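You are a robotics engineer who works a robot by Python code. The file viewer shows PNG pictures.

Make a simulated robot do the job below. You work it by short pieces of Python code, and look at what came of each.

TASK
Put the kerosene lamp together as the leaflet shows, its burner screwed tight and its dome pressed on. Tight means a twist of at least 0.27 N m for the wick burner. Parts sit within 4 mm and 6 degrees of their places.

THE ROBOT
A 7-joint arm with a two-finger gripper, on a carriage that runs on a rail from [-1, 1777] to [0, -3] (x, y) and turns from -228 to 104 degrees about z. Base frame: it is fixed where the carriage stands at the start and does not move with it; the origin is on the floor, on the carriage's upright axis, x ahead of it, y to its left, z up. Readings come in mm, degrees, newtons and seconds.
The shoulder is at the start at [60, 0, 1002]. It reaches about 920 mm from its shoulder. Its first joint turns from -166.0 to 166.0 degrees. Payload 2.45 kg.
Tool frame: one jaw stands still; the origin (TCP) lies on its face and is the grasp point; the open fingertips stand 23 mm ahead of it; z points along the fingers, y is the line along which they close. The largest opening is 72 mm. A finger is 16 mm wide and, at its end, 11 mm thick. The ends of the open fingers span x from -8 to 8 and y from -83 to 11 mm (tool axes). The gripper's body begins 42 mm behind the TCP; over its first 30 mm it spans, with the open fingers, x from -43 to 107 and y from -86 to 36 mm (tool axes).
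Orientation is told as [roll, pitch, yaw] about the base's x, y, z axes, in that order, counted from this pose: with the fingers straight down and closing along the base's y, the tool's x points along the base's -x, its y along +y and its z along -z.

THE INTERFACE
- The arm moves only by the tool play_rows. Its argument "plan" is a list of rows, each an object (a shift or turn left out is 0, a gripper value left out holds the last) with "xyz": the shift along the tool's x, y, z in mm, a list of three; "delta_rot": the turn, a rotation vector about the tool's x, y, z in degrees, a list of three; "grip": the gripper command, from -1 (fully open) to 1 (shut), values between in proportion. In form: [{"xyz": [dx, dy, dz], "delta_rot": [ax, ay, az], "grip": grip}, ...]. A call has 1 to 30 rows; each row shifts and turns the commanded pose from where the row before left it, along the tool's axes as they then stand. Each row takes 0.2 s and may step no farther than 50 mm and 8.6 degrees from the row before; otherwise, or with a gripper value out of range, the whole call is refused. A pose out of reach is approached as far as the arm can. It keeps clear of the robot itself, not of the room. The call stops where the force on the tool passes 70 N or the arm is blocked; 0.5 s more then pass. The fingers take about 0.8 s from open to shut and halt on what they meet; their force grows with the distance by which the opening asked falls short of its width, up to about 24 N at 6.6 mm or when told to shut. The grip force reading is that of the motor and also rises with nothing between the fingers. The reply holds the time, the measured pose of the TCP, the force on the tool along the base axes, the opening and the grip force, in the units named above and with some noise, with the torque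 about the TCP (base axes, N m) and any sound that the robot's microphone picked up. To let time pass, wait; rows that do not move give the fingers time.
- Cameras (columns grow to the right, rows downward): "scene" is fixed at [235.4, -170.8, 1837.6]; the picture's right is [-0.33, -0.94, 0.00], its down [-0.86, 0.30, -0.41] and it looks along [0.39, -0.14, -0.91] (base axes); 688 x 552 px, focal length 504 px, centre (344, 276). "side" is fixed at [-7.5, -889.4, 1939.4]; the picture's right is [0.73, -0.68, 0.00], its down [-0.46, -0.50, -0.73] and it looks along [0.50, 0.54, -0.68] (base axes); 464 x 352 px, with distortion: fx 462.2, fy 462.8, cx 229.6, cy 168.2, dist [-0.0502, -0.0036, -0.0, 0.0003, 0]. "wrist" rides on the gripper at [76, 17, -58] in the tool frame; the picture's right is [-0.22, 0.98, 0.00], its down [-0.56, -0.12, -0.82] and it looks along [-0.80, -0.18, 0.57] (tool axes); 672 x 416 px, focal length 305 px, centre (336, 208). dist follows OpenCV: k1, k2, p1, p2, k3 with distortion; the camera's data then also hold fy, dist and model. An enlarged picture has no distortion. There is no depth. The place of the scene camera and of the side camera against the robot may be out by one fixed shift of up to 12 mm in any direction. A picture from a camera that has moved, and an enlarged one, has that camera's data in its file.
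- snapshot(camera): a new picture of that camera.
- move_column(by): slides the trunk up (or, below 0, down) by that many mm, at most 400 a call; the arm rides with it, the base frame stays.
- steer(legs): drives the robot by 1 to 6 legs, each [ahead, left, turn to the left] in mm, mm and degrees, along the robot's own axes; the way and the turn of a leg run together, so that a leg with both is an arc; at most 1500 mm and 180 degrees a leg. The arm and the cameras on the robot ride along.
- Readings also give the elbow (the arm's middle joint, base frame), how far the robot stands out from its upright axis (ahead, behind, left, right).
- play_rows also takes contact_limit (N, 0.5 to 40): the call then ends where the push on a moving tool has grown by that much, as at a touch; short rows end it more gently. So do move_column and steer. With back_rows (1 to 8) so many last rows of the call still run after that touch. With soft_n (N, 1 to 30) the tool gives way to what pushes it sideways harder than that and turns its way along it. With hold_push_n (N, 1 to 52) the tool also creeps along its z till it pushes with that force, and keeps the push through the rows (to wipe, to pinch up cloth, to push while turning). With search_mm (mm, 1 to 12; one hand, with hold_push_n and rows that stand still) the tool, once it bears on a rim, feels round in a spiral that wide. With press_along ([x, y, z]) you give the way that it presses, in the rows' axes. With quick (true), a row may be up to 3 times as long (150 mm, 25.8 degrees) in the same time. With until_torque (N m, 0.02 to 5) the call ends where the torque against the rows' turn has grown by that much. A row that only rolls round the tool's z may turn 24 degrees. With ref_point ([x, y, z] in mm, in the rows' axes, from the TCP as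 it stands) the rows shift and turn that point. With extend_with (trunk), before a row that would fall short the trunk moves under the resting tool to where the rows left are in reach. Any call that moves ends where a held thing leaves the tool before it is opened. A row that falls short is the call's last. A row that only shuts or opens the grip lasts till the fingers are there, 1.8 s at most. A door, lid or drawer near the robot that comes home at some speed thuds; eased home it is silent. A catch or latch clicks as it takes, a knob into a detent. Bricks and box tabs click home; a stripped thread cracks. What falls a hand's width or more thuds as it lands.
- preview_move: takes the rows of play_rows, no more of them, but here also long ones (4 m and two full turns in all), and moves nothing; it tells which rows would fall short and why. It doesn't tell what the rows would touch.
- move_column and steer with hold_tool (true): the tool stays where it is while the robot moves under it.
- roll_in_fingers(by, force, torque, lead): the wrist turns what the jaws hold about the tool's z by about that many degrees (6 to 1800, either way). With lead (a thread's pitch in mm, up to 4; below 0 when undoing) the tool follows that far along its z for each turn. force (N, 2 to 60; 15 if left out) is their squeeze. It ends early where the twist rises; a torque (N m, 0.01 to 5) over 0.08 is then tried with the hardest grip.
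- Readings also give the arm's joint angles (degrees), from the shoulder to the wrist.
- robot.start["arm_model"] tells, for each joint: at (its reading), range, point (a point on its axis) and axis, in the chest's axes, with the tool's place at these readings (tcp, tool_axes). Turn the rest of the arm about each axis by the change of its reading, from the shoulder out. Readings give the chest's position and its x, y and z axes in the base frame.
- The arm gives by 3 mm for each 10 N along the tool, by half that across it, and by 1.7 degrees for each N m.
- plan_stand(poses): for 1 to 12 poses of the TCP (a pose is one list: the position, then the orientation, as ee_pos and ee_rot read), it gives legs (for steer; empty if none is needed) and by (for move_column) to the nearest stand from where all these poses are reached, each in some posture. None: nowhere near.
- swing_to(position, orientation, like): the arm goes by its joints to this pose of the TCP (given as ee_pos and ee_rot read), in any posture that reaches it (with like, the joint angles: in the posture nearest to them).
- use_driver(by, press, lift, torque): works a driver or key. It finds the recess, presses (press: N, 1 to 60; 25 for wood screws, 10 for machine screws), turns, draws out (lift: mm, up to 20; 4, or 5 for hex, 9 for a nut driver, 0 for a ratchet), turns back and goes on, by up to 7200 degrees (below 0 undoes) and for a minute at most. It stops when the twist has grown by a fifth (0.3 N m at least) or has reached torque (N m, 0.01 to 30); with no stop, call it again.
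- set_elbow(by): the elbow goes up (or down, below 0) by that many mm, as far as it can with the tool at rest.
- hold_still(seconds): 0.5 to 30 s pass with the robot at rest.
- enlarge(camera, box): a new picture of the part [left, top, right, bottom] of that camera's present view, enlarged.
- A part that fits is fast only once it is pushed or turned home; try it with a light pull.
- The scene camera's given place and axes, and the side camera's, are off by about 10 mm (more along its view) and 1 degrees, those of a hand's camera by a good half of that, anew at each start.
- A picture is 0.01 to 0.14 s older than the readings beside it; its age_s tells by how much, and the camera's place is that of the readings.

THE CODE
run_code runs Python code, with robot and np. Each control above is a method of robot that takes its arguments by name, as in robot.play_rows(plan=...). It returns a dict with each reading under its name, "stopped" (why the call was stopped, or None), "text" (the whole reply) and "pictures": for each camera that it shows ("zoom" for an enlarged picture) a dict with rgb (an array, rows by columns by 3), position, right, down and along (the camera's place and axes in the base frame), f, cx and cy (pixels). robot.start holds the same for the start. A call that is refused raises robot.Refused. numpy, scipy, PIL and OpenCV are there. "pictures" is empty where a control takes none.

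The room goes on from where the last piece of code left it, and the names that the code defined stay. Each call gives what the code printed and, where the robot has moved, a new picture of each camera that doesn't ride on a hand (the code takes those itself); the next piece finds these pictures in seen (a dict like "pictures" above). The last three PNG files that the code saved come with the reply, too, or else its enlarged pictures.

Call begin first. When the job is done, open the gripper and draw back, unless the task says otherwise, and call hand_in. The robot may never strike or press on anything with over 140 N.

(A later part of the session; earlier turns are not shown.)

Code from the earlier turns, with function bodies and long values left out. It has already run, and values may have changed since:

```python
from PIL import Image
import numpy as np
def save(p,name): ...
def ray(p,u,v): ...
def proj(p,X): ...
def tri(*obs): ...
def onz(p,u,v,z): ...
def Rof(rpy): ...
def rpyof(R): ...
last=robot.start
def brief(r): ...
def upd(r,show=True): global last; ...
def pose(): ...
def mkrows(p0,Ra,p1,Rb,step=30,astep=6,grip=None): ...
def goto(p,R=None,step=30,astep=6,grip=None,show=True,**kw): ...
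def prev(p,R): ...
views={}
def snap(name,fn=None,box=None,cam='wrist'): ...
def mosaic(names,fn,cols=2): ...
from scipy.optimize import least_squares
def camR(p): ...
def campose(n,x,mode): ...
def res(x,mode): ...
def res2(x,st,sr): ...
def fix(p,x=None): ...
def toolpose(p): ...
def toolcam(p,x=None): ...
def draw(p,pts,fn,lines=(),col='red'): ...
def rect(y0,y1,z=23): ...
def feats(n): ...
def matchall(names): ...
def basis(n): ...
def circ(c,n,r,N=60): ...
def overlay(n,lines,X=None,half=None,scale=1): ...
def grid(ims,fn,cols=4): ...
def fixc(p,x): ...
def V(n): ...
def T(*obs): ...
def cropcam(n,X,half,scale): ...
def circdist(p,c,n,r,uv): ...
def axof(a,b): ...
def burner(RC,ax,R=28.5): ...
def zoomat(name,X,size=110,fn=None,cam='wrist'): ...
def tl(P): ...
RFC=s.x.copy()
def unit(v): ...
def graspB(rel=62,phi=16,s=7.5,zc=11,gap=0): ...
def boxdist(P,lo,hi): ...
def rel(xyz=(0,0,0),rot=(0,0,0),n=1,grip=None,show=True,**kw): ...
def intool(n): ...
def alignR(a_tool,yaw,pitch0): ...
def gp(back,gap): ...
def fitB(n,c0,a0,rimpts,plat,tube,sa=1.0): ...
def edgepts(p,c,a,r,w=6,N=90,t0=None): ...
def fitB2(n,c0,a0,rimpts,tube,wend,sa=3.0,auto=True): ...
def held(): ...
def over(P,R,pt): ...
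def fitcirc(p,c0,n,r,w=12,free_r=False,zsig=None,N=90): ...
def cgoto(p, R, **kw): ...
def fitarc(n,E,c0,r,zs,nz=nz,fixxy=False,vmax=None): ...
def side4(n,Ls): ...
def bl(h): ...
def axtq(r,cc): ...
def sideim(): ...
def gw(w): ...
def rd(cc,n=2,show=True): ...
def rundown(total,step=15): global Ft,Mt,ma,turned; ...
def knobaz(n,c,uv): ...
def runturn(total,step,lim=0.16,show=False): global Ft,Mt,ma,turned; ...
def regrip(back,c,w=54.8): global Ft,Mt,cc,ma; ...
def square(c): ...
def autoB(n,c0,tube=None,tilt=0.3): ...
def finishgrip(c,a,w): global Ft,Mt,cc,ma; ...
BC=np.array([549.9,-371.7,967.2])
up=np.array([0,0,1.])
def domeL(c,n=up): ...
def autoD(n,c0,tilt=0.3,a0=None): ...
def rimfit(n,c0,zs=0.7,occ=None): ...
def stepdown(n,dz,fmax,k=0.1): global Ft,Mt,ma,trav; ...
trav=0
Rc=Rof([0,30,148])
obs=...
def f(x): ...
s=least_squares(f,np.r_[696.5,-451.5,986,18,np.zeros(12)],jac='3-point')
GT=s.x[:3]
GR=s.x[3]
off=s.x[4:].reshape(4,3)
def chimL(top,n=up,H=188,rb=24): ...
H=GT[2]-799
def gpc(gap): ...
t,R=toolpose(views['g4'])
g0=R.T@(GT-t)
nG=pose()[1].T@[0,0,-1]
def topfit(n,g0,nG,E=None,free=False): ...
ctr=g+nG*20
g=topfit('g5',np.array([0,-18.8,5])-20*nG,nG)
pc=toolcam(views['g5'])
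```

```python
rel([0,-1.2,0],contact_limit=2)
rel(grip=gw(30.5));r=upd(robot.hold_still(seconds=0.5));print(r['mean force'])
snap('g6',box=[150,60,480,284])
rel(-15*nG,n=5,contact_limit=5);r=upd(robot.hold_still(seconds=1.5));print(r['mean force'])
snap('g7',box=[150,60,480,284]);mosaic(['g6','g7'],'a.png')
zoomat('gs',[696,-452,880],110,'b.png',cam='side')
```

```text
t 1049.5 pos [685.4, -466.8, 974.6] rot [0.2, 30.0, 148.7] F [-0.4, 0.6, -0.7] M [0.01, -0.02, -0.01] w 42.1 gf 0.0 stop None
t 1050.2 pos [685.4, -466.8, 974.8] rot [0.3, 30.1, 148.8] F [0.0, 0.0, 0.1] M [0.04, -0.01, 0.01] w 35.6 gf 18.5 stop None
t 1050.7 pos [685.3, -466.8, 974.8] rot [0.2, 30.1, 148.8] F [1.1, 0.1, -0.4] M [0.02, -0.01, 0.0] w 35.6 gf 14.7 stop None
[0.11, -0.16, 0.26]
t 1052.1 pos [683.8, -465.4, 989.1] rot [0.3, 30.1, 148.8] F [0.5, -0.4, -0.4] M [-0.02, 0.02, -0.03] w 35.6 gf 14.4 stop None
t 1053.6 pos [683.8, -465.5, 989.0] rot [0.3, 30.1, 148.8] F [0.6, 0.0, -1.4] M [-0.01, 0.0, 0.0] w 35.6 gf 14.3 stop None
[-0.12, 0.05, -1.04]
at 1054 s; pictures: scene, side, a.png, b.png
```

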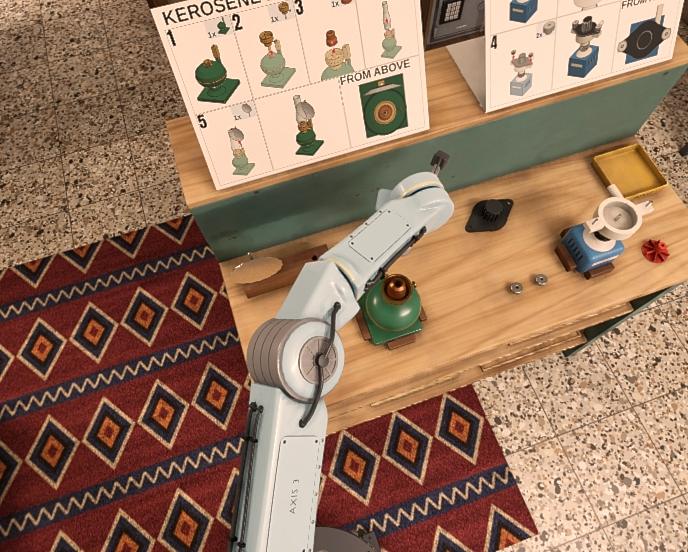

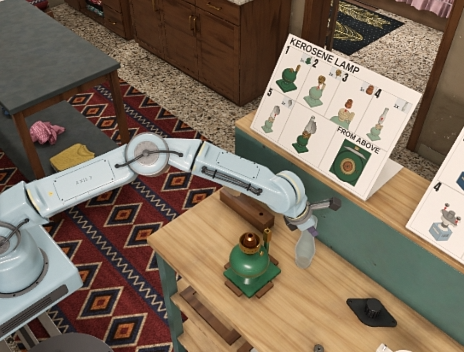

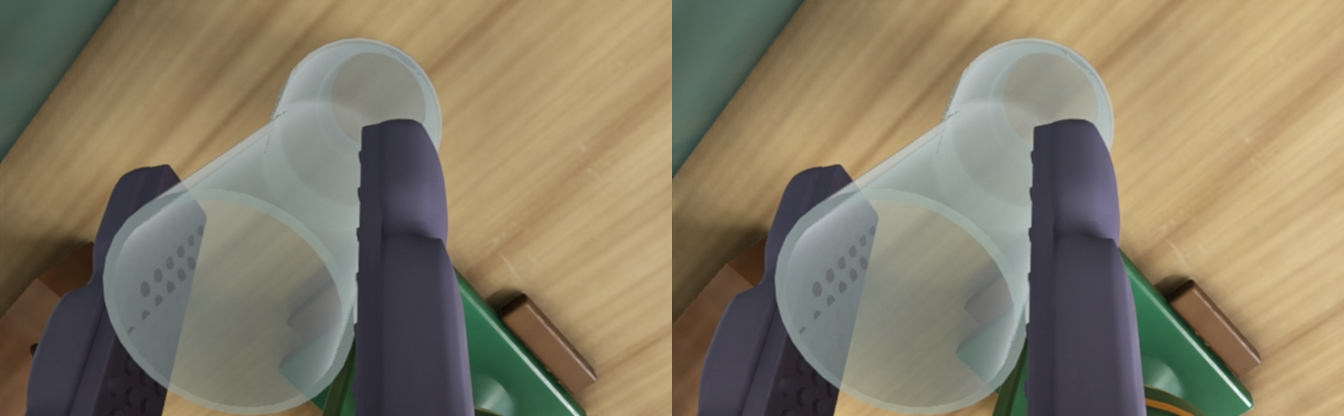

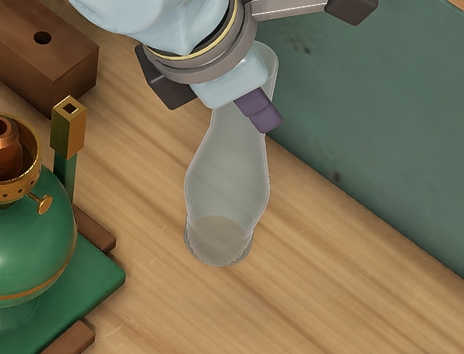

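```python
nG=pose()[1].T@[0,0,-1]
g=topfit('g7',np.array([10.1,-17.9,-12.2]),nG)
pc=toolcam(views['g7'])
def botfit(n,b0,r=20.3,w=6):
    pc=toolcam(views[n]);c=np.array(b0,float);x=np.r_[c,r]
    for it in range(3):
        E=edgepts(pc,x[:3],nG,x[3],w if it==0 else 3,60)
        def f(x): return np.r_[circdist(pc,x[:3],nG,x[3],E)/0.3,(np.linalg.norm(x[:3]-g)-190)/0.1,(x[3]-r)/1]
        s=least_squares(f,x,jac='3-point',loss='cauchy');x=s.x
    print('bottom',x,len(E),np.median(np.abs(s.fun)).round(2));return x
o,dv=ray(pc,378,99);b0=o+dv*((g+190*nG-o)@nG)/(dv@nG);xb=botfit('g7',b0);gb=xb[:3]
aG=unit(gb-g);print(np.degrees(aG-nG))
draw(pc,[],'a.png',[circ(g,nG,GR),circ(gb,nG,xb[3]),circ(gb,nG,23),circ(gb-aG*55,nG,29.3)])
t,R=pose()
goto([640,-480,1040],R,step=15)
if held(): goto([615,-470,1180],R,step=20)
if held(): goto(over(BC+[0,0,33],R,gb),R,step=15)
upd(robot.hold_still(seconds=0.5),False);print(last['joint angles'])
snap('g8',box=[220,60,440,196]);save(views['g8'],'b.png')
zoomat('gs',BC+[0,0,30],78,'c.png',cam='side')
```

```text
top [  9.86 -17.56 -12.25] 71 0.23
bottom [-84.71 -17.48 152.54  21.87] 34 1.13
[0.21 0.28 0.12]
t 1055.0 pos [640.5, -479.8, 1038.8] rot [0.2, 30.1, 148.8] F [0.0, -0.1, -1.0] M [0.02, 0.02, -0.05] w 35.6 gf 15.0 stop None
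t 1057.1 pos [615.7, -469.9, 1182.2] rot [0.3, 30.1, 148.8] F [-0.4, 0.2, -1.1] M [0.01, 0.02, 0.01] w 35.6 gf 14.2 stop None
t 1059.3 pos [534.9, -385.1, 1171.8] rot [0.4, 30.0, 148.3] F [0.2, 0.7, -0.5] M [0.03, 0.04, 0.02] w 35.6 gf 15.0 stop None
[3.7, 38.1, -58.8, 90.9, 42.6, 56.1, 115.8]
at 1060 s; pictures: scene, side, a.png, b.png, c.png
```

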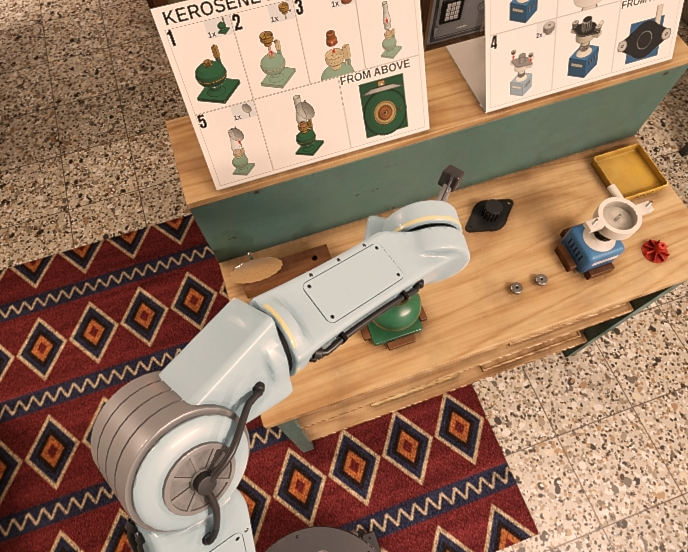

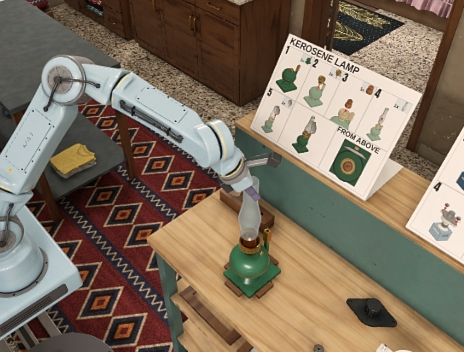

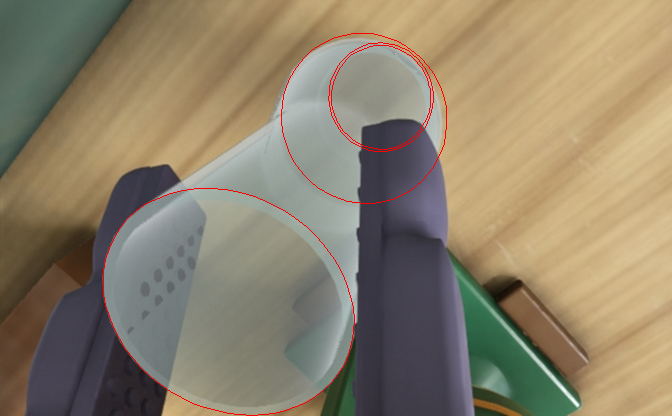

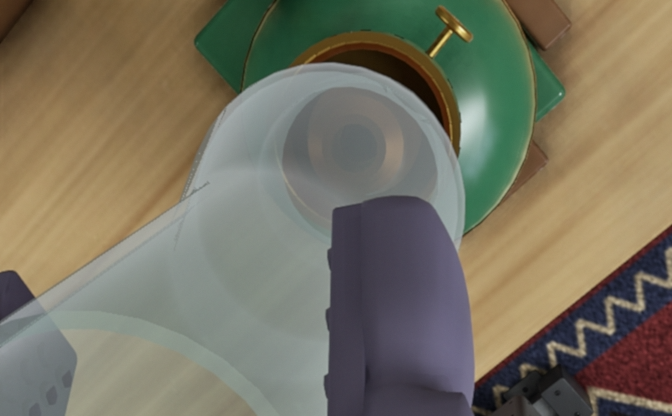

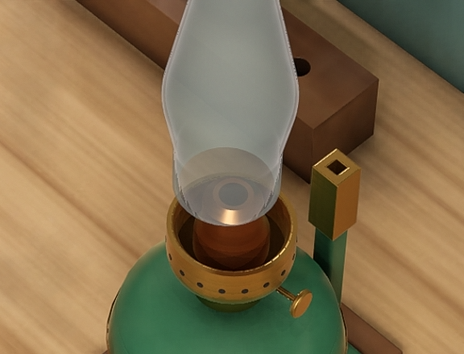

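```python
pc=toolcam(views['g8']);R=pose()[1];nG=R.T@[0,0,-1]
def atdepth(pc,uv,P): o,dv=ray(pc,*uv);return o+dv*((P-o)@nG)/(dv@nG)
E=np.array([(282,165),(290,130),(315,101),(358,87),(400,98),(428,128),(437,165),(290,198),(310,225)])
def f(x): return np.r_[circdist(pc,x[:3],nG,x[3],E)/0.3,((x[:3]-g)@nG-190)/0.1]
s=least_squares(f,np.r_[gb,21],jac='3-point');print(s.x,s.fun);gb=s.x[:3];rbi=s.x[3]
t,_=toolpose(views['g8']);c0=R.T@(BC-t);print('c0',c0)
x=c0
for w in(12,5,3):
    E=edgepts(pc,x,nG,28.8,w,160);E=E[(E[:,1]<np.interp(E[:,0],[280,330,400,450,480],[70,58,72,130,160]))]
    def f(x): return np.r_[circdist(pc,x,nG,28.8,E)/0.2,((x-c0)@nG)/1.0]
    s=least_squares(f,x,jac='3-point',loss='cauchy');x=s.x
print('rim',x,len(E));cr=x
dm=atdepth(pc,(357,146),cr-20.5*nG)
print('rim - foot (world)',R@(cr-gb),'dome - foot',R@(dm-gb),'foot - top',R@(gb-g))
draw(pc,[],'a.png',[circ(gb,nG,rbi),circ(cr,nG,28.8),circ(cr-20.5*nG,nG,6.3),circ(cr-20.5*nG,nG,8.9)])
q=V('gs');Bs=np.array([BC[0],BC[1],BC[2]]);print(proj(q,Bs),proj(q,Bs+[0,0,33]),q['f']/((Bs-q['position'])@q['along']))
```

```text
[-85.63 -18.83 152.    20.69] [ 0.91  0.62 -0.42 -0.91  0.17  0.59 -0.03 -0.11 -0.78 -0.  ]
c0 [-96.71 -19.75 180.42]
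rim [-95.17 -20.41 177.42] 58
rim - foot (world) [  4.53  -1.15 -26.79] dome - foot [ 4.54 -2.47 -6.29] foot - top [  -0.43    0.41 -190.  ]
[231.37 218.66] [233.31 171.01] 2.2543546572068642
at 1060 s; pictures: a.png
```

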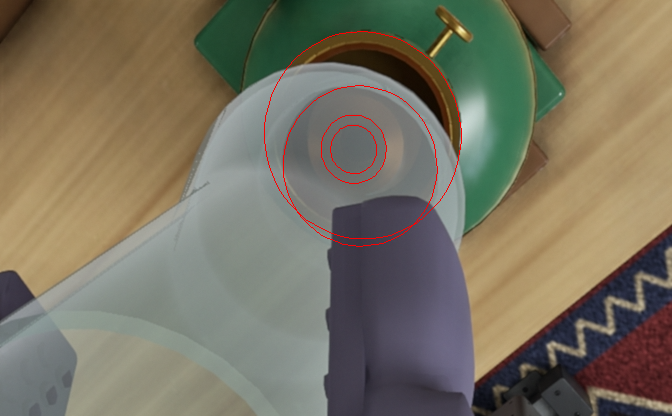

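```python
def wrel(d,**kw): return rel(pose()[1].T@np.array(d,float),**kw)
wrel([4.1,-1.4,0],n=2);wrel([0,0,-22],n=5,contact_limit=1.5);upd(robot.hold_still(seconds=0.5),False)
snap('g9',box=[260,70,420,169]);zoomat('gs',BC+[0,0,10],78,cam='side')
pc=toolcam(views['g9']);R=pose()[1];nG=R.T@[0,0,-1]
c0=gb+nG*4.8;x=c0
for w in(12,5,3):
    E=edgepts(pc,x,nG,28.8,w,160);E=E[E[:,1]<proj(pc,c0)[1]-20]
    def f(x): return np.r_[circdist(pc,x,nG,28.8,E)/0.2,((x-c0)@nG)/1.0]
    s=least_squares(f,x,jac='3-point',loss='cauchy');x=s.x
cr=x;print('rim - foot (world)',R@(cr-gb),len(E))
grid([views['g9']['rgb'],draw(pc,[],None,[circ(gb,nG,rbi),circ(cr,nG,28.8),circ(cr-20.5*nG,nG,6.3),circ(cr-20.5*nG,nG,8.9)])],'a.png',2)
Image.fromarray(side4('gs',[circ(BC,up,28.8),circ(BC+[0,0,4.8],up,23)])).save('b.png')
```

```text
t 1060.5 pos [538.8, -386.8, 1174.0] rot [0.4, 30.0, 148.3] F [0.4, -0.8, -1.4] M [0.02, 0.02, -0.01] w 35.6 gf 14.3 stop None
t 1062.6 pos [540.7, -385.8, 1152.4] rot [0.4, 30.0, 148.3] F [0.6, 0.3, -0.4] M [-0.01, 0.04, 0.0] w 35.6 gf 14.1 stop None
rim - foot (world) [-1.05 -1.23 -4.13] 50
at 1063 s; pictures: scene, side, a.png, b.png
```

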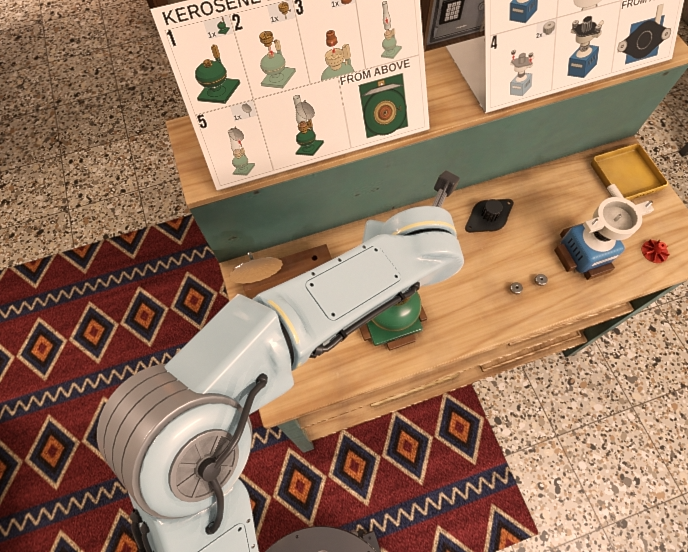

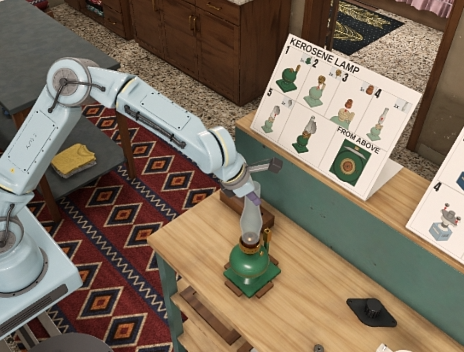

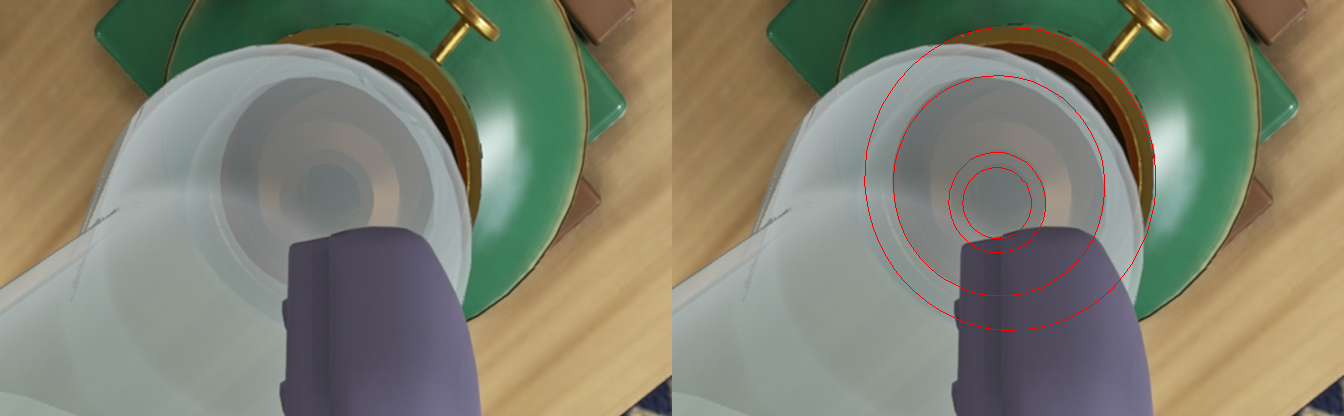

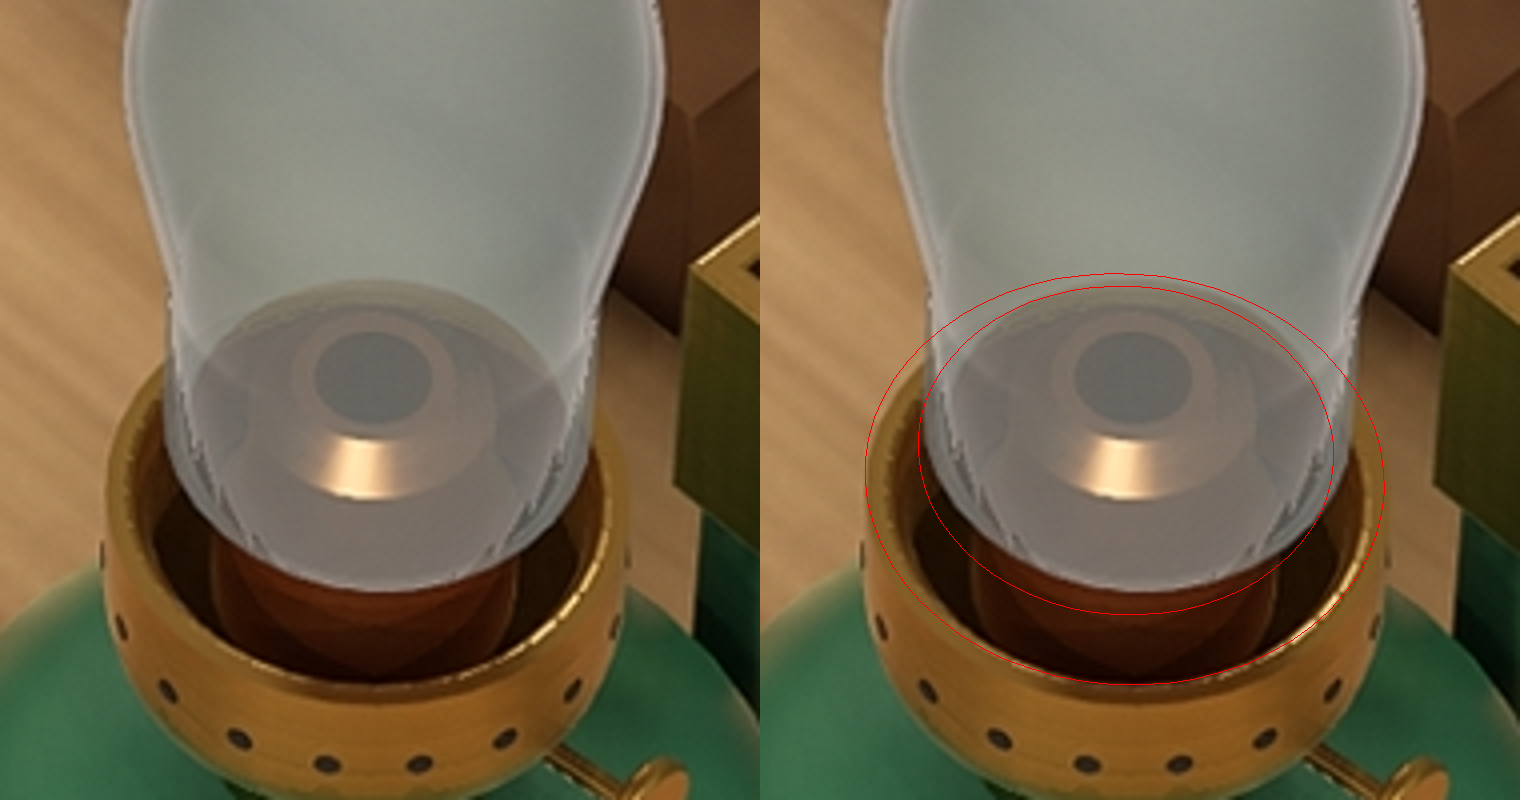

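```python
E=np.array([(220,180),(232,130),(270,90),(325,77),(380,92),(420,132),(432,185),(235,235),(262,268)])
def f(x): return np.r_[circdist(pc,x[:3],nG,x[3],E)/0.3,((x[:3]-g)@nG-190)/0.1]
s=least_squares(f,np.r_[gb,21],jac='3-point');print(s.x,s.fun);gb=s.x[:3]
print('dome',R@(atdepth(pc,(326,198),gb-9.5*nG)-gb))
c0=gb+nG*11;x=c0
E=np.array([(275,40),(300,31),(345,27),(390,37),(430,60),(462,97),(478,140),(482,185)])
def f(x): return np.r_[circdist(pc,x,nG,28.8,E)/0.2,((x-c0)@nG)/0.3]
s=least_squares(f,x,jac='3-point',loss='soft_l1');print('rim',R@(s.x-gb),s.fun)
```

```text
[-85.31 -18.92 152.19  20.53] [ 0.75  1.17  0.36 -1.61 -0.69  1.11  0.36 -0.58 -0.81 -0.  ]
dome [-1.1  -0.61  9.5 ]
rim [ -1.19  -0.82 -10.97] [ 1.35  0.33 -1.12 -1.19  0.11  1.07 -0.05  0.13 -0.09]
at 1063 s; pictures: none, as the robot has not moved
```

```python
def wstep(n,dz,fmax,k=0.1,lat=4):
    global Fw,trav
    for i in range(n):
        r=wrel(np.r_[np.clip(Fw[:2]*k,-0.4,0.4)*(np.abs(Fw[:2])>0.8),-dz],show=False);trav+=dz
        snd=[l for l in r['text'].split('\n') if 'sound' in l or 'click' in l]
        r2=robot.hold_still(seconds=0.6);snd+=[l for l in r2['text'].split('\n') if 'sound' in l or 'click' in l]
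        upd(r2,False);Fw=np.array(r2['mean force'])
        print(round(trav,1),last['ee_pos'],last['ee_rot'],'w',last['grip_width'],'F',Fw,'M',last['moment'],snd,r['stopped'] or '')
        if Fw[2]>fmax or np.abs(Fw[:2]).max()>lat or r['stopped']: return False
    return True
wrel([-1.5,-0.4,0]);wrel([0,0,-6],n=2,contact_limit=1.5);trav=6;Fw=np.zeros(3)
wstep(18,1.5,1.0)
snap('g10',box=[260,70,420,169]);zoomat('gs',BC+[0,0,10],78,cam='side')
save(views['g10'],'a.png');Image.fromarray(side4('gs',[circ(BC,up,28.8)])[:,:760]).save('b.png')
```

```text
t 1063.5 pos [539.5, -386.0, 1151.8] rot [0.4, 30.0, 148.3] F [-0.2, -0.1, -0.2] M [0.02, 0.01, -0.01] w 35.6 gf 14.2 stop None
t 1064.4 pos [540.8, -386.7, 1145.2] rot [0.4, 30.0, 148.3] F [-0.6, 0.0, 0.4] M [-0.04, 0.01, -0.01] w 35.6 gf 14.3 stop None
7.5 [538.3, -386.1, 1144.0] [0.4, 30.0, 148.3] w 35.6 F [ 0.27 -0.41 -0.75] M [-0.01, 0.01, 0.0] [] 
9.0 [539.5, -386.7, 1144.2] [0.4, 30.0, 148.3] w 35.6 F [ 0.29  0.32 -0.8 ] M [0.01, 0.04, -0.01] [] 
10.5 [539.7, -385.3, 1142.7] [0.4, 30.0, 148.3] w 35.6 F [-0.03  0.23 -0.97] M [-0.02, 0.03, -0.05] [] 
12.0 [538.8, -386.0, 1139.1] [0.4, 30.0, 148.3] w 35.6 F [-0.1   0.1  -1.39] M [0.0, 0.01, -0.02] [] 
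13.5 [538.8, -384.1, 1136.3] [0.4, 30.0, 148.3] w 35.6 F [-0.26  0.2  -1.25] M [-0.02, -0.01, 0.0] [] 
15.0 [537.9, -385.8, 1136.3] [0.4, 30.1, 148.3] w 35.6 F [ 0.66 -0.2  -0.79] M [-0.01, -0.1, -0.01] [] 
16.5 [540.5, -385.2, 1135.5] [0.4, 30.0, 148.3] w 35.6 F [ 0.01 -0.12 -1.03] M [-0.04, 0.01, 0.0] [] 
18.0 [540.0, -386.1, 1134.1] [0.4, 30.0, 148.3] w 35.6 F [-0.16  0.21 -0.67] M [0.02, 0.04, 0.02] [] 
19.5 [539.0, -387.0, 1132.3] [0.3, 30.1, 148.3] w 35.6 F [ 0.    0.16 -1.06] M [0.02, 0.0, 0.0] [] 
21.0 [539.2, -385.2, 1129.9] [0.3, 30.1, 148.3] w 35.6 F [-0.2   0.27 -0.91] M [-0.01, -0.01, -0.01] [] 
22.5 [539.2, -384.5, 1129.0] [0.3, 30.1, 148.3] w 35.6 F [ 0.16  0.19 -0.53] M [-0.01, 0.04, -0.01] [] 
24.0 [538.3, -385.3, 1128.4] [0.3, 30.1, 148.3] w 35.6 F [ 0.42  0.06 -1.23] M [-0.01, -0.02, 0.01] [] 
25.5 [538.3, -385.4, 1125.9] [0.3, 30.1, 148.3] w 35.6 F [ 0.21  0.13 -0.9 ] M [-0.02, -0.03, 0.01] [] 
27.0 [537.6, -385.7, 1127.0] [0.2, 30.1, 148.2] w 35.6 F [ 0.37 -0.24  1.35] M [0.01, -0.02, -0.01] []
at 1080 s; pictures: scene, side, a.png, b.png
```

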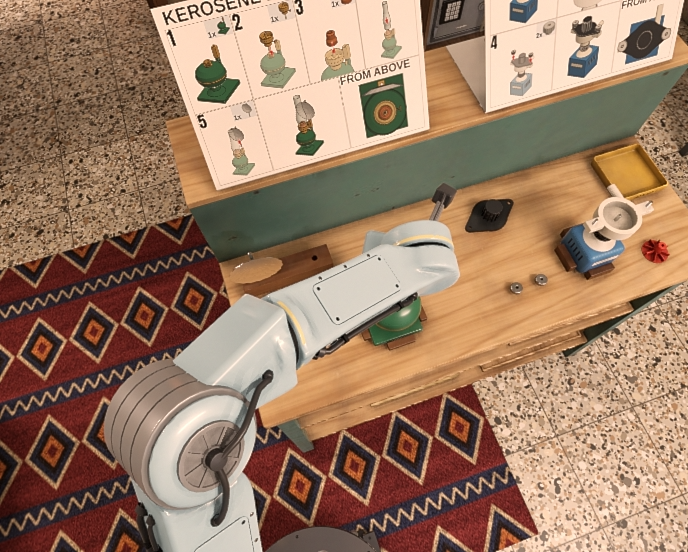

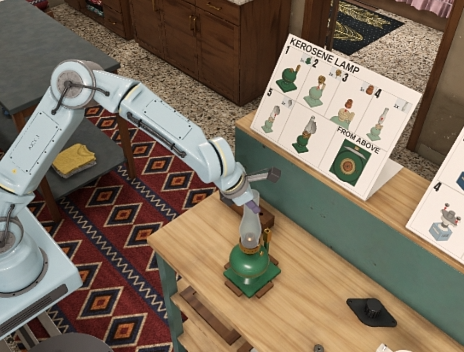

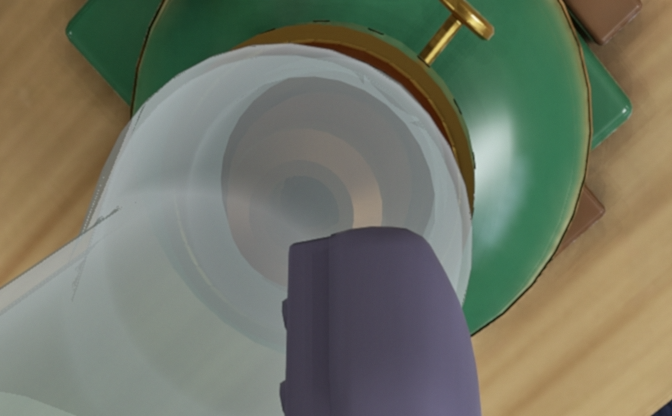

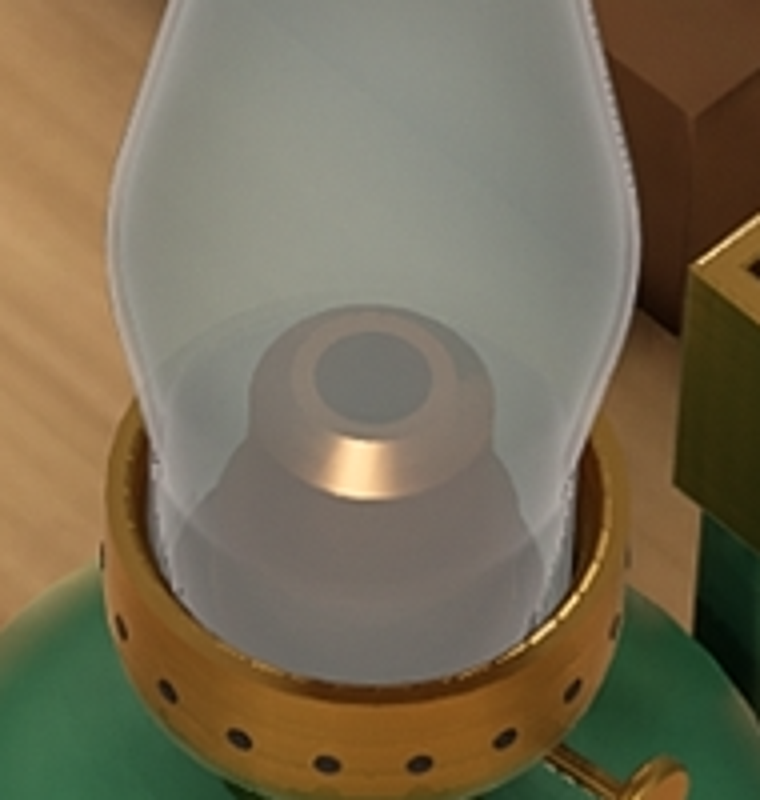

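```python
wstep(5,0.7,5.0)
while Fw[2]>1.0: wstep(1,-0.8,20)
rel(grip=gw(44));rel([0,4,0],n=2);rel(grip=gw(54));rel([0,4,0],n=2)
wrel([0,0,65],n=6,contact_limit=2);upd(robot.hold_still(seconds=1))
snap('g11','a.png');zoomat('gs',BC+[0,0,60],130,'b.png',cam='side')
```

```text
27.7 [537.4, -385.7, 1127.0] [0.2, 30.2, 148.2] w 35.6 F [ 0.22 -0.62  2.8 ] M [0.03, -0.04, 0.01] [] 
28.4 [538.2, -385.0, 1124.3] [0.1, 30.3, 148.2] w 35.6 F [ 0.47 -0.94  7.5 ] M [0.04, -0.06, -0.05] [] 
27.6 [538.1, -385.0, 1124.3] [0.1, 30.3, 148.1] w 35.6 F [ 0.59 -0.42  5.02] M [0.07, -0.12, -0.01] [] 
26.8 [538.7, -386.0, 1125.0] [0.3, 30.0, 148.2] w 35.6 F [-0.03  0.16  2.76] M [0.06, 0.02, -0.01] [] 
26.0 [538.7, -385.9, 1125.0] [0.2, 30.1, 148.2] w 35.6 F [0.01 0.18 0.32] M [0.05, 0.0, 0.01] [] 
t 1085.8 pos [538.6, -386.0, 1125.0] rot [0.2, 30.1, 148.2] F [-0.4, -0.4, -0.4] M [-0.02, 0.03, -0.01] w 44.5 gf 0.0 stop None
t 1086.8 pos [537.1, -387.8, 1126.4] rot [0.2, 30.1, 148.2] F [0.7, 0.4, 0.5] M [-0.04, 0.0, 0.02] w 44.5 gf 0.1 stop None
t 1087.4 pos [537.0, -387.9, 1126.4] rot [0.2, 30.1, 148.2] F [0.3, 0.4, 0.5] M [0.03, 0.02, 0.03] w 54.4 gf 0.1 stop None
t 1088.1 pos [534.9, -390.1, 1127.4] rot [0.2, 30.1, 148.2] F [-0.1, -0.3, 0.5] M [0.03, -0.01, -0.02] w 54.4 gf 0.0 stop None
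t 1091.2 pos [532.7, -392.4, 1190.5] rot [0.2, 30.1, 148.4] F [0.0, 0.3, -0.1] M [-0.01, 0.0, -0.02] w 54.4 gf 0.1 stop None
t 1092.2 pos [532.5, -392.3, 1190.5] rot [0.3, 30.1, 148.2] F [-0.3, 0.4, -0.2] M [0.0, 0.04, 0.0] w 54.4 gf 0.1 stop None
at 1092 s; pictures: scene, side, a.png, b.png
```

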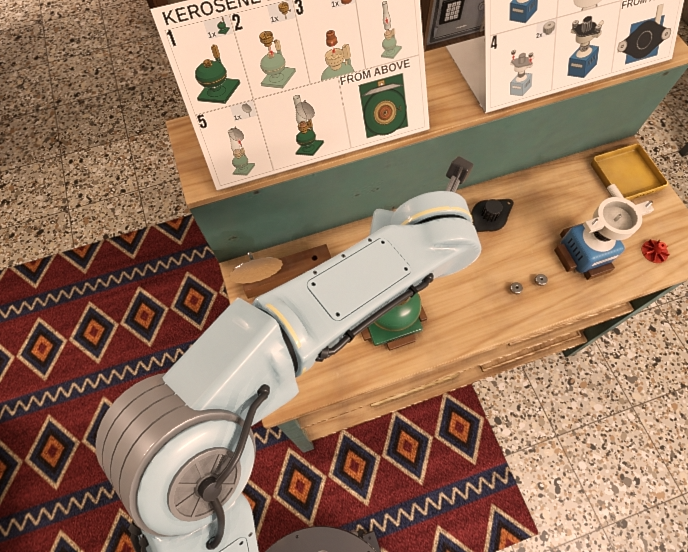

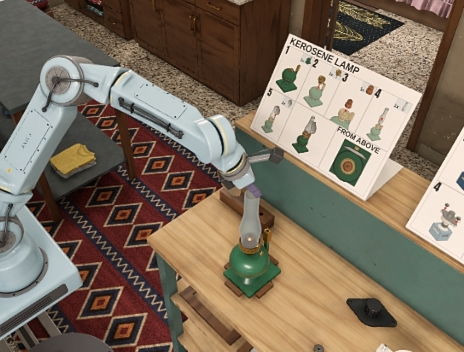

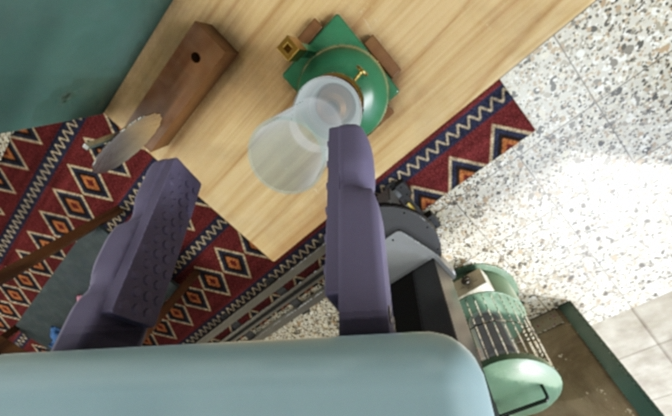

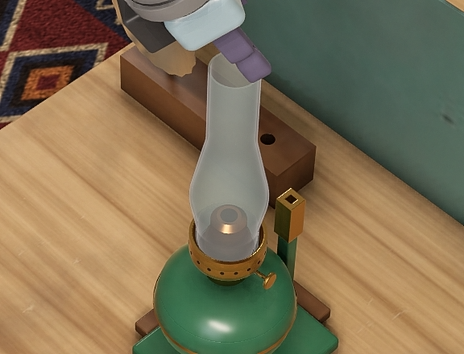

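```python
goto([520,-250,1210],Rc,grip=-1)
goto([660,-160,1080],[0,42,170]);upd(robot.hold_still(seconds=0.5),False);print(last['joint angles'])
RF=np.array([705,-131,930])
zoomat('r1',RF,300)
goto([670,-40,1030],[0,60,115],astep=4);upd(robot.hold_still(seconds=0.5),False);print(last['joint angles'])
zoomat('r2',[705,-131,905],330)
mosaic(['r1','r2','r1_full','r2_full'],'a.png')
```

```text
t 1093.6 pos [520.2, -252.7, 1209.9] rot [-0.3, 30.3, 147.9] F [-0.5, -1.3, -0.6] M [0.01, 0.0, 0.01] w 72.0 gf 0.2 stop None
t 1095.6 pos [659.7, -157.7, 1080.0] rot [0.3, 41.8, 170.4] F [-0.6, -1.3, 0.4] M [-0.02, 0.01, -0.01] w 72.0 gf 0.1 stop None
[-11.3, 37.6, -39.1, 104.2, 84.4, 28.1, 88.3]
t 1099.4 pos [671.3, -39.8, 1031.2] rot [0.4, 59.8, 115.4] F [0.6, 0.0, -0.3] M [0.02, 0.02, 0.0] w 72.0 gf 0.1 stop None
[-39.7, 56.8, -47.6, 94.5, 148.5, -36.4, 122.0]
at 1100 s; pictures: scene, side, a.png
```

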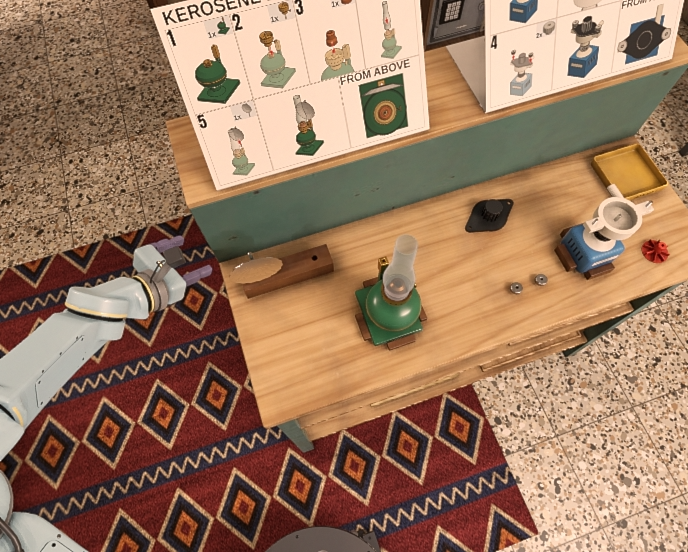

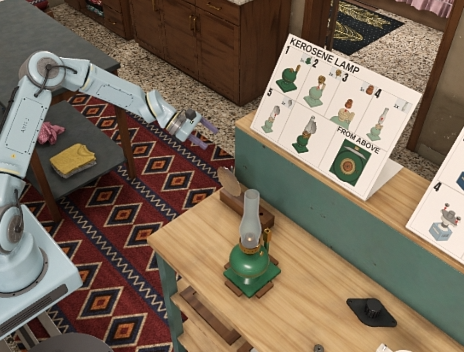

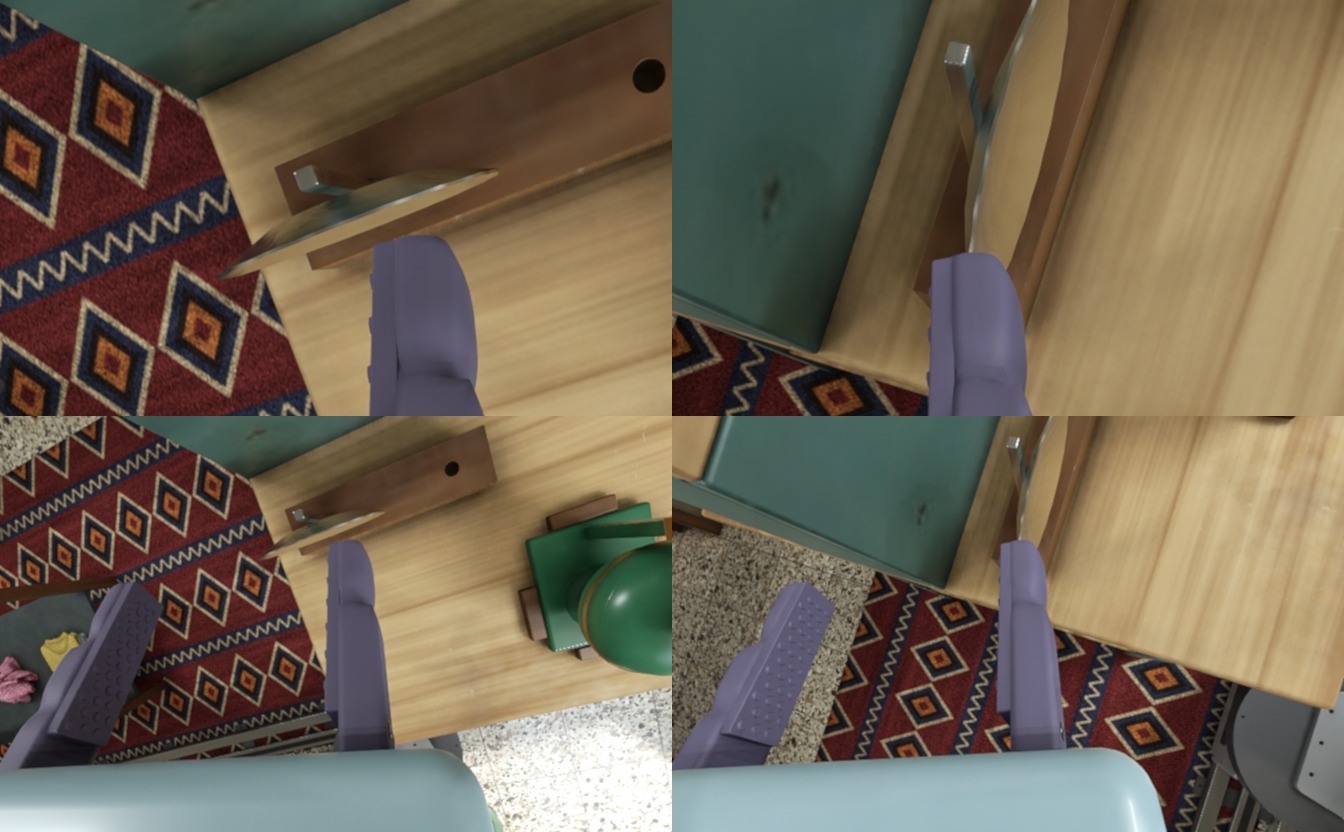

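```python
goto([715,10,945],[0,85,95],astep=4);upd(robot.hold_still(seconds=0.5),False);print(last['joint angles'])
snap('r3_full')
goto([735,-20,975],[0,75,95],astep=4);upd(robot.hold_still(seconds=0.5),False);print(last['joint angles'])
zoomat('r4',[705,-131,905],330)
mosaic(['r3_full','r4','r4_full'],'a.png')
zoomat('rs',[705,-131,905],85,'b.png',cam='side');zoomat('rc',[705,-131,905],115,'c.png',cam='scene')
```

```text
t 1102.1 pos [715.6, 10.6, 943.2] rot [-5.0, 84.9, 90.1] F [-0.4, 0.5, 0.3] M [0.01, 0.01, 0.02] w 72.0 gf 0.0 stop None
[-32.4, 83.3, -40.0, 55.4, 165.0, -91.9, 151.6]
t 1103.5 pos [733.9, -19.6, 976.6] rot [0.7, 74.9, 95.8] F [-0.1, -1.1, -0.1] M [0.0, 0.04, -0.02] w 72.0 gf 0.0 stop None
[-24.6, 74.1, -27.7, 56.5, 157.2, -89.4, 147.9]
at 1104 s; pictures: scene, side, a.png, b.png, c.png
```

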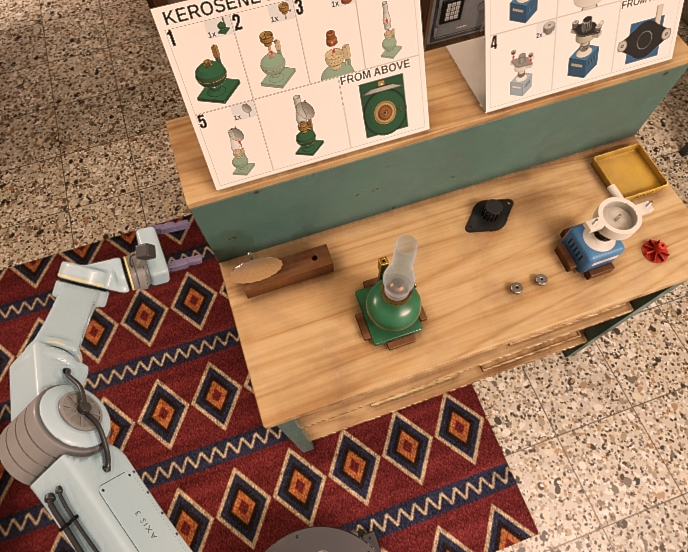

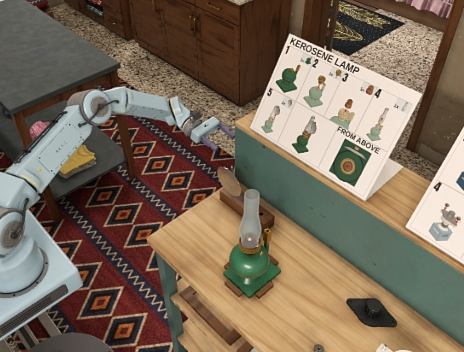

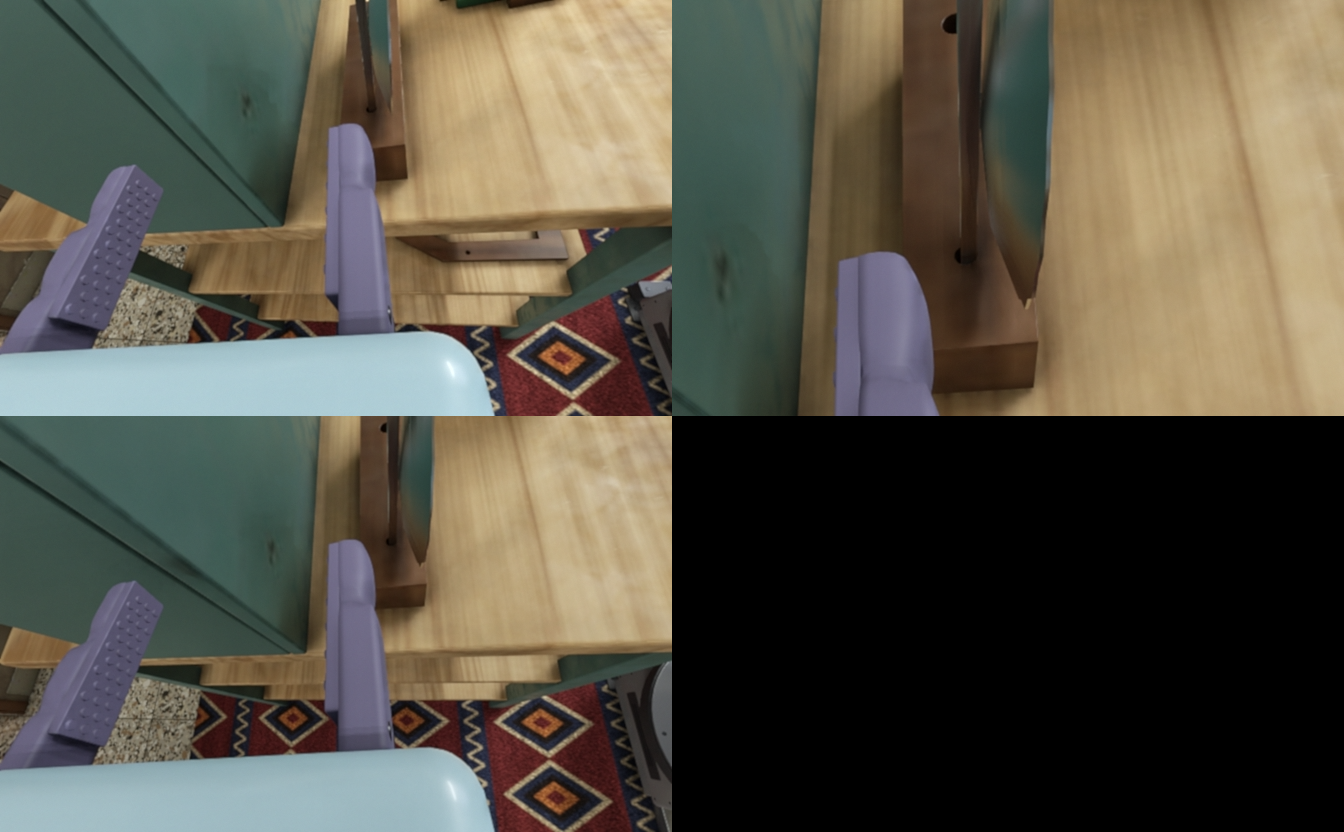

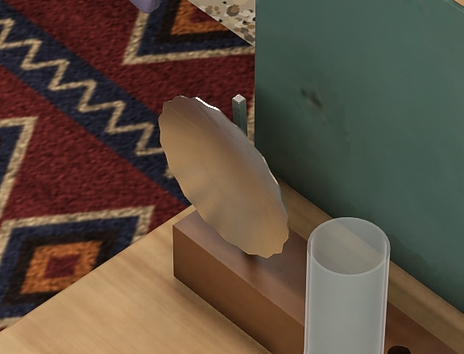

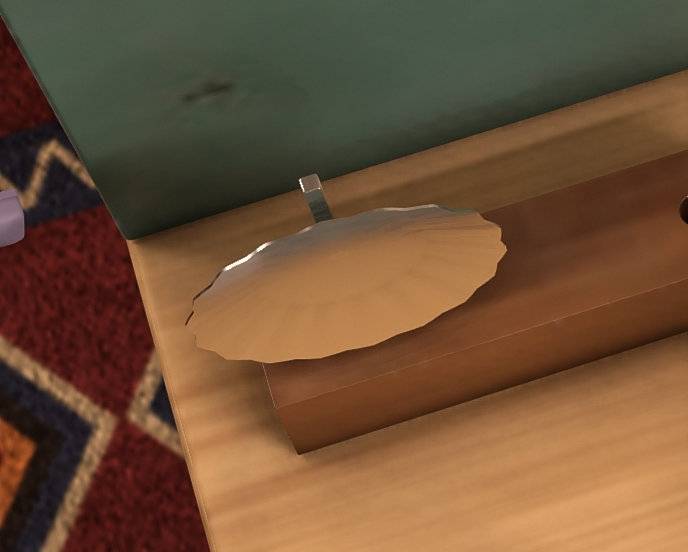

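```python
print('top');RT=T(('r1',305,177),('r2',285,52),('b3_full',566,315),('rs',239,98),('rc',310,183),('h4_full',161,100),('b8_full',118,157))
print('foot',onz(V('r4'),297,257,843.5),onz(V('r3_full'),372,110,843.5),'hole',onz(V('r4'),293,256,843.5))
RFo=onz(V('r4'),297,257,843.5);ar=unit(RT-RFo);print(ar,np.degrees(ar[:2]))
rf=[(V('b3_full'),[(411,220),(432,177),(481,149),(545,140),(610,150),(660,182),(657,268),(598,295),(515,301),(450,278),(420,246)]),
(V('rs'),[(159,120),(165,104),(178,96),(200,100),(250,145),(280,192),(289,230),(282,250),(262,257),(235,246),(190,203),(166,160)]),
(V('rc'),[(186,325),(200,291),(260,248),(340,218),(430,205),(480,214),(507,249),(470,299),(400,332),(320,353),(250,361),(210,353)]),
(V('r1'),[(219,277),(498,172),(380,222)]),(V('r4'),[(357,303),(378,200),(381,80)]),(V('r2'),[(395,40),(385,110),(340,250)])]
def f(x):
    a=axof(x[3],x[4]);return np.concatenate([circdist(p,x[:3],a,x[5],uv) for p,uv in rf])
s=least_squares(f,RFC,jac='3-point',loss='soft_l1');print(s.x,np.abs(s.fun).max());RFC=s.x.copy()
nr=axof(*RFC[3:5]);d=RFC[:3]-RT;print('centre from rod top: along',d@ar,'front',d@nr,'side',d@np.cross(ar,nr))
def reflL(RT,ar,nr,hs=3.0,L=150,dc=None):
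    e1=unit(nr-ar*(nr@ar));e2=np.cross(ar,e1);Ls=[]
    sq=[RT+hs*(i*e1+j*e2) for i,j in[(1,1),(1,-1),(-1,-1),(-1,1),(1,1)]]
    Ls.append(sq);Ls+=[[q,q-L*ar] for q in sq[:4]]
    dc=DC if dc is None else dc
    C=RT+dc[0]*ar+dc[1]*e1+dc[2]*e2;Ls.append(circ(C,e1,dc[3]));return Ls
DC=[d@ar,d@nr,0,RFC[5]]
grid([overlay(n,reflL(RT,ar,nr,L=120)) for n in('r1','r2','r4','b3_full')],'a.png',2)
```

```text
top
[ 711.98 -131.02  963.37] [1.01 0.52 1.41 0.4  0.87 1.01 1.56]
foot [ 719.59 -132.49  843.5 ] [ 719.81 -130.43  843.5 ] hole [ 721.12 -133.15  843.5 ]
[-0.06  0.01  1.  ] [-3.63  0.7 ]
[ 699.61 -130.57  908.24   -0.39   -3.47   55.13] 2.164994164236759
centre from rod top: along -54.221124864983096 front -15.674802530282191 side 1.0055327301594903
at 1104 s; pictures: a.png
```

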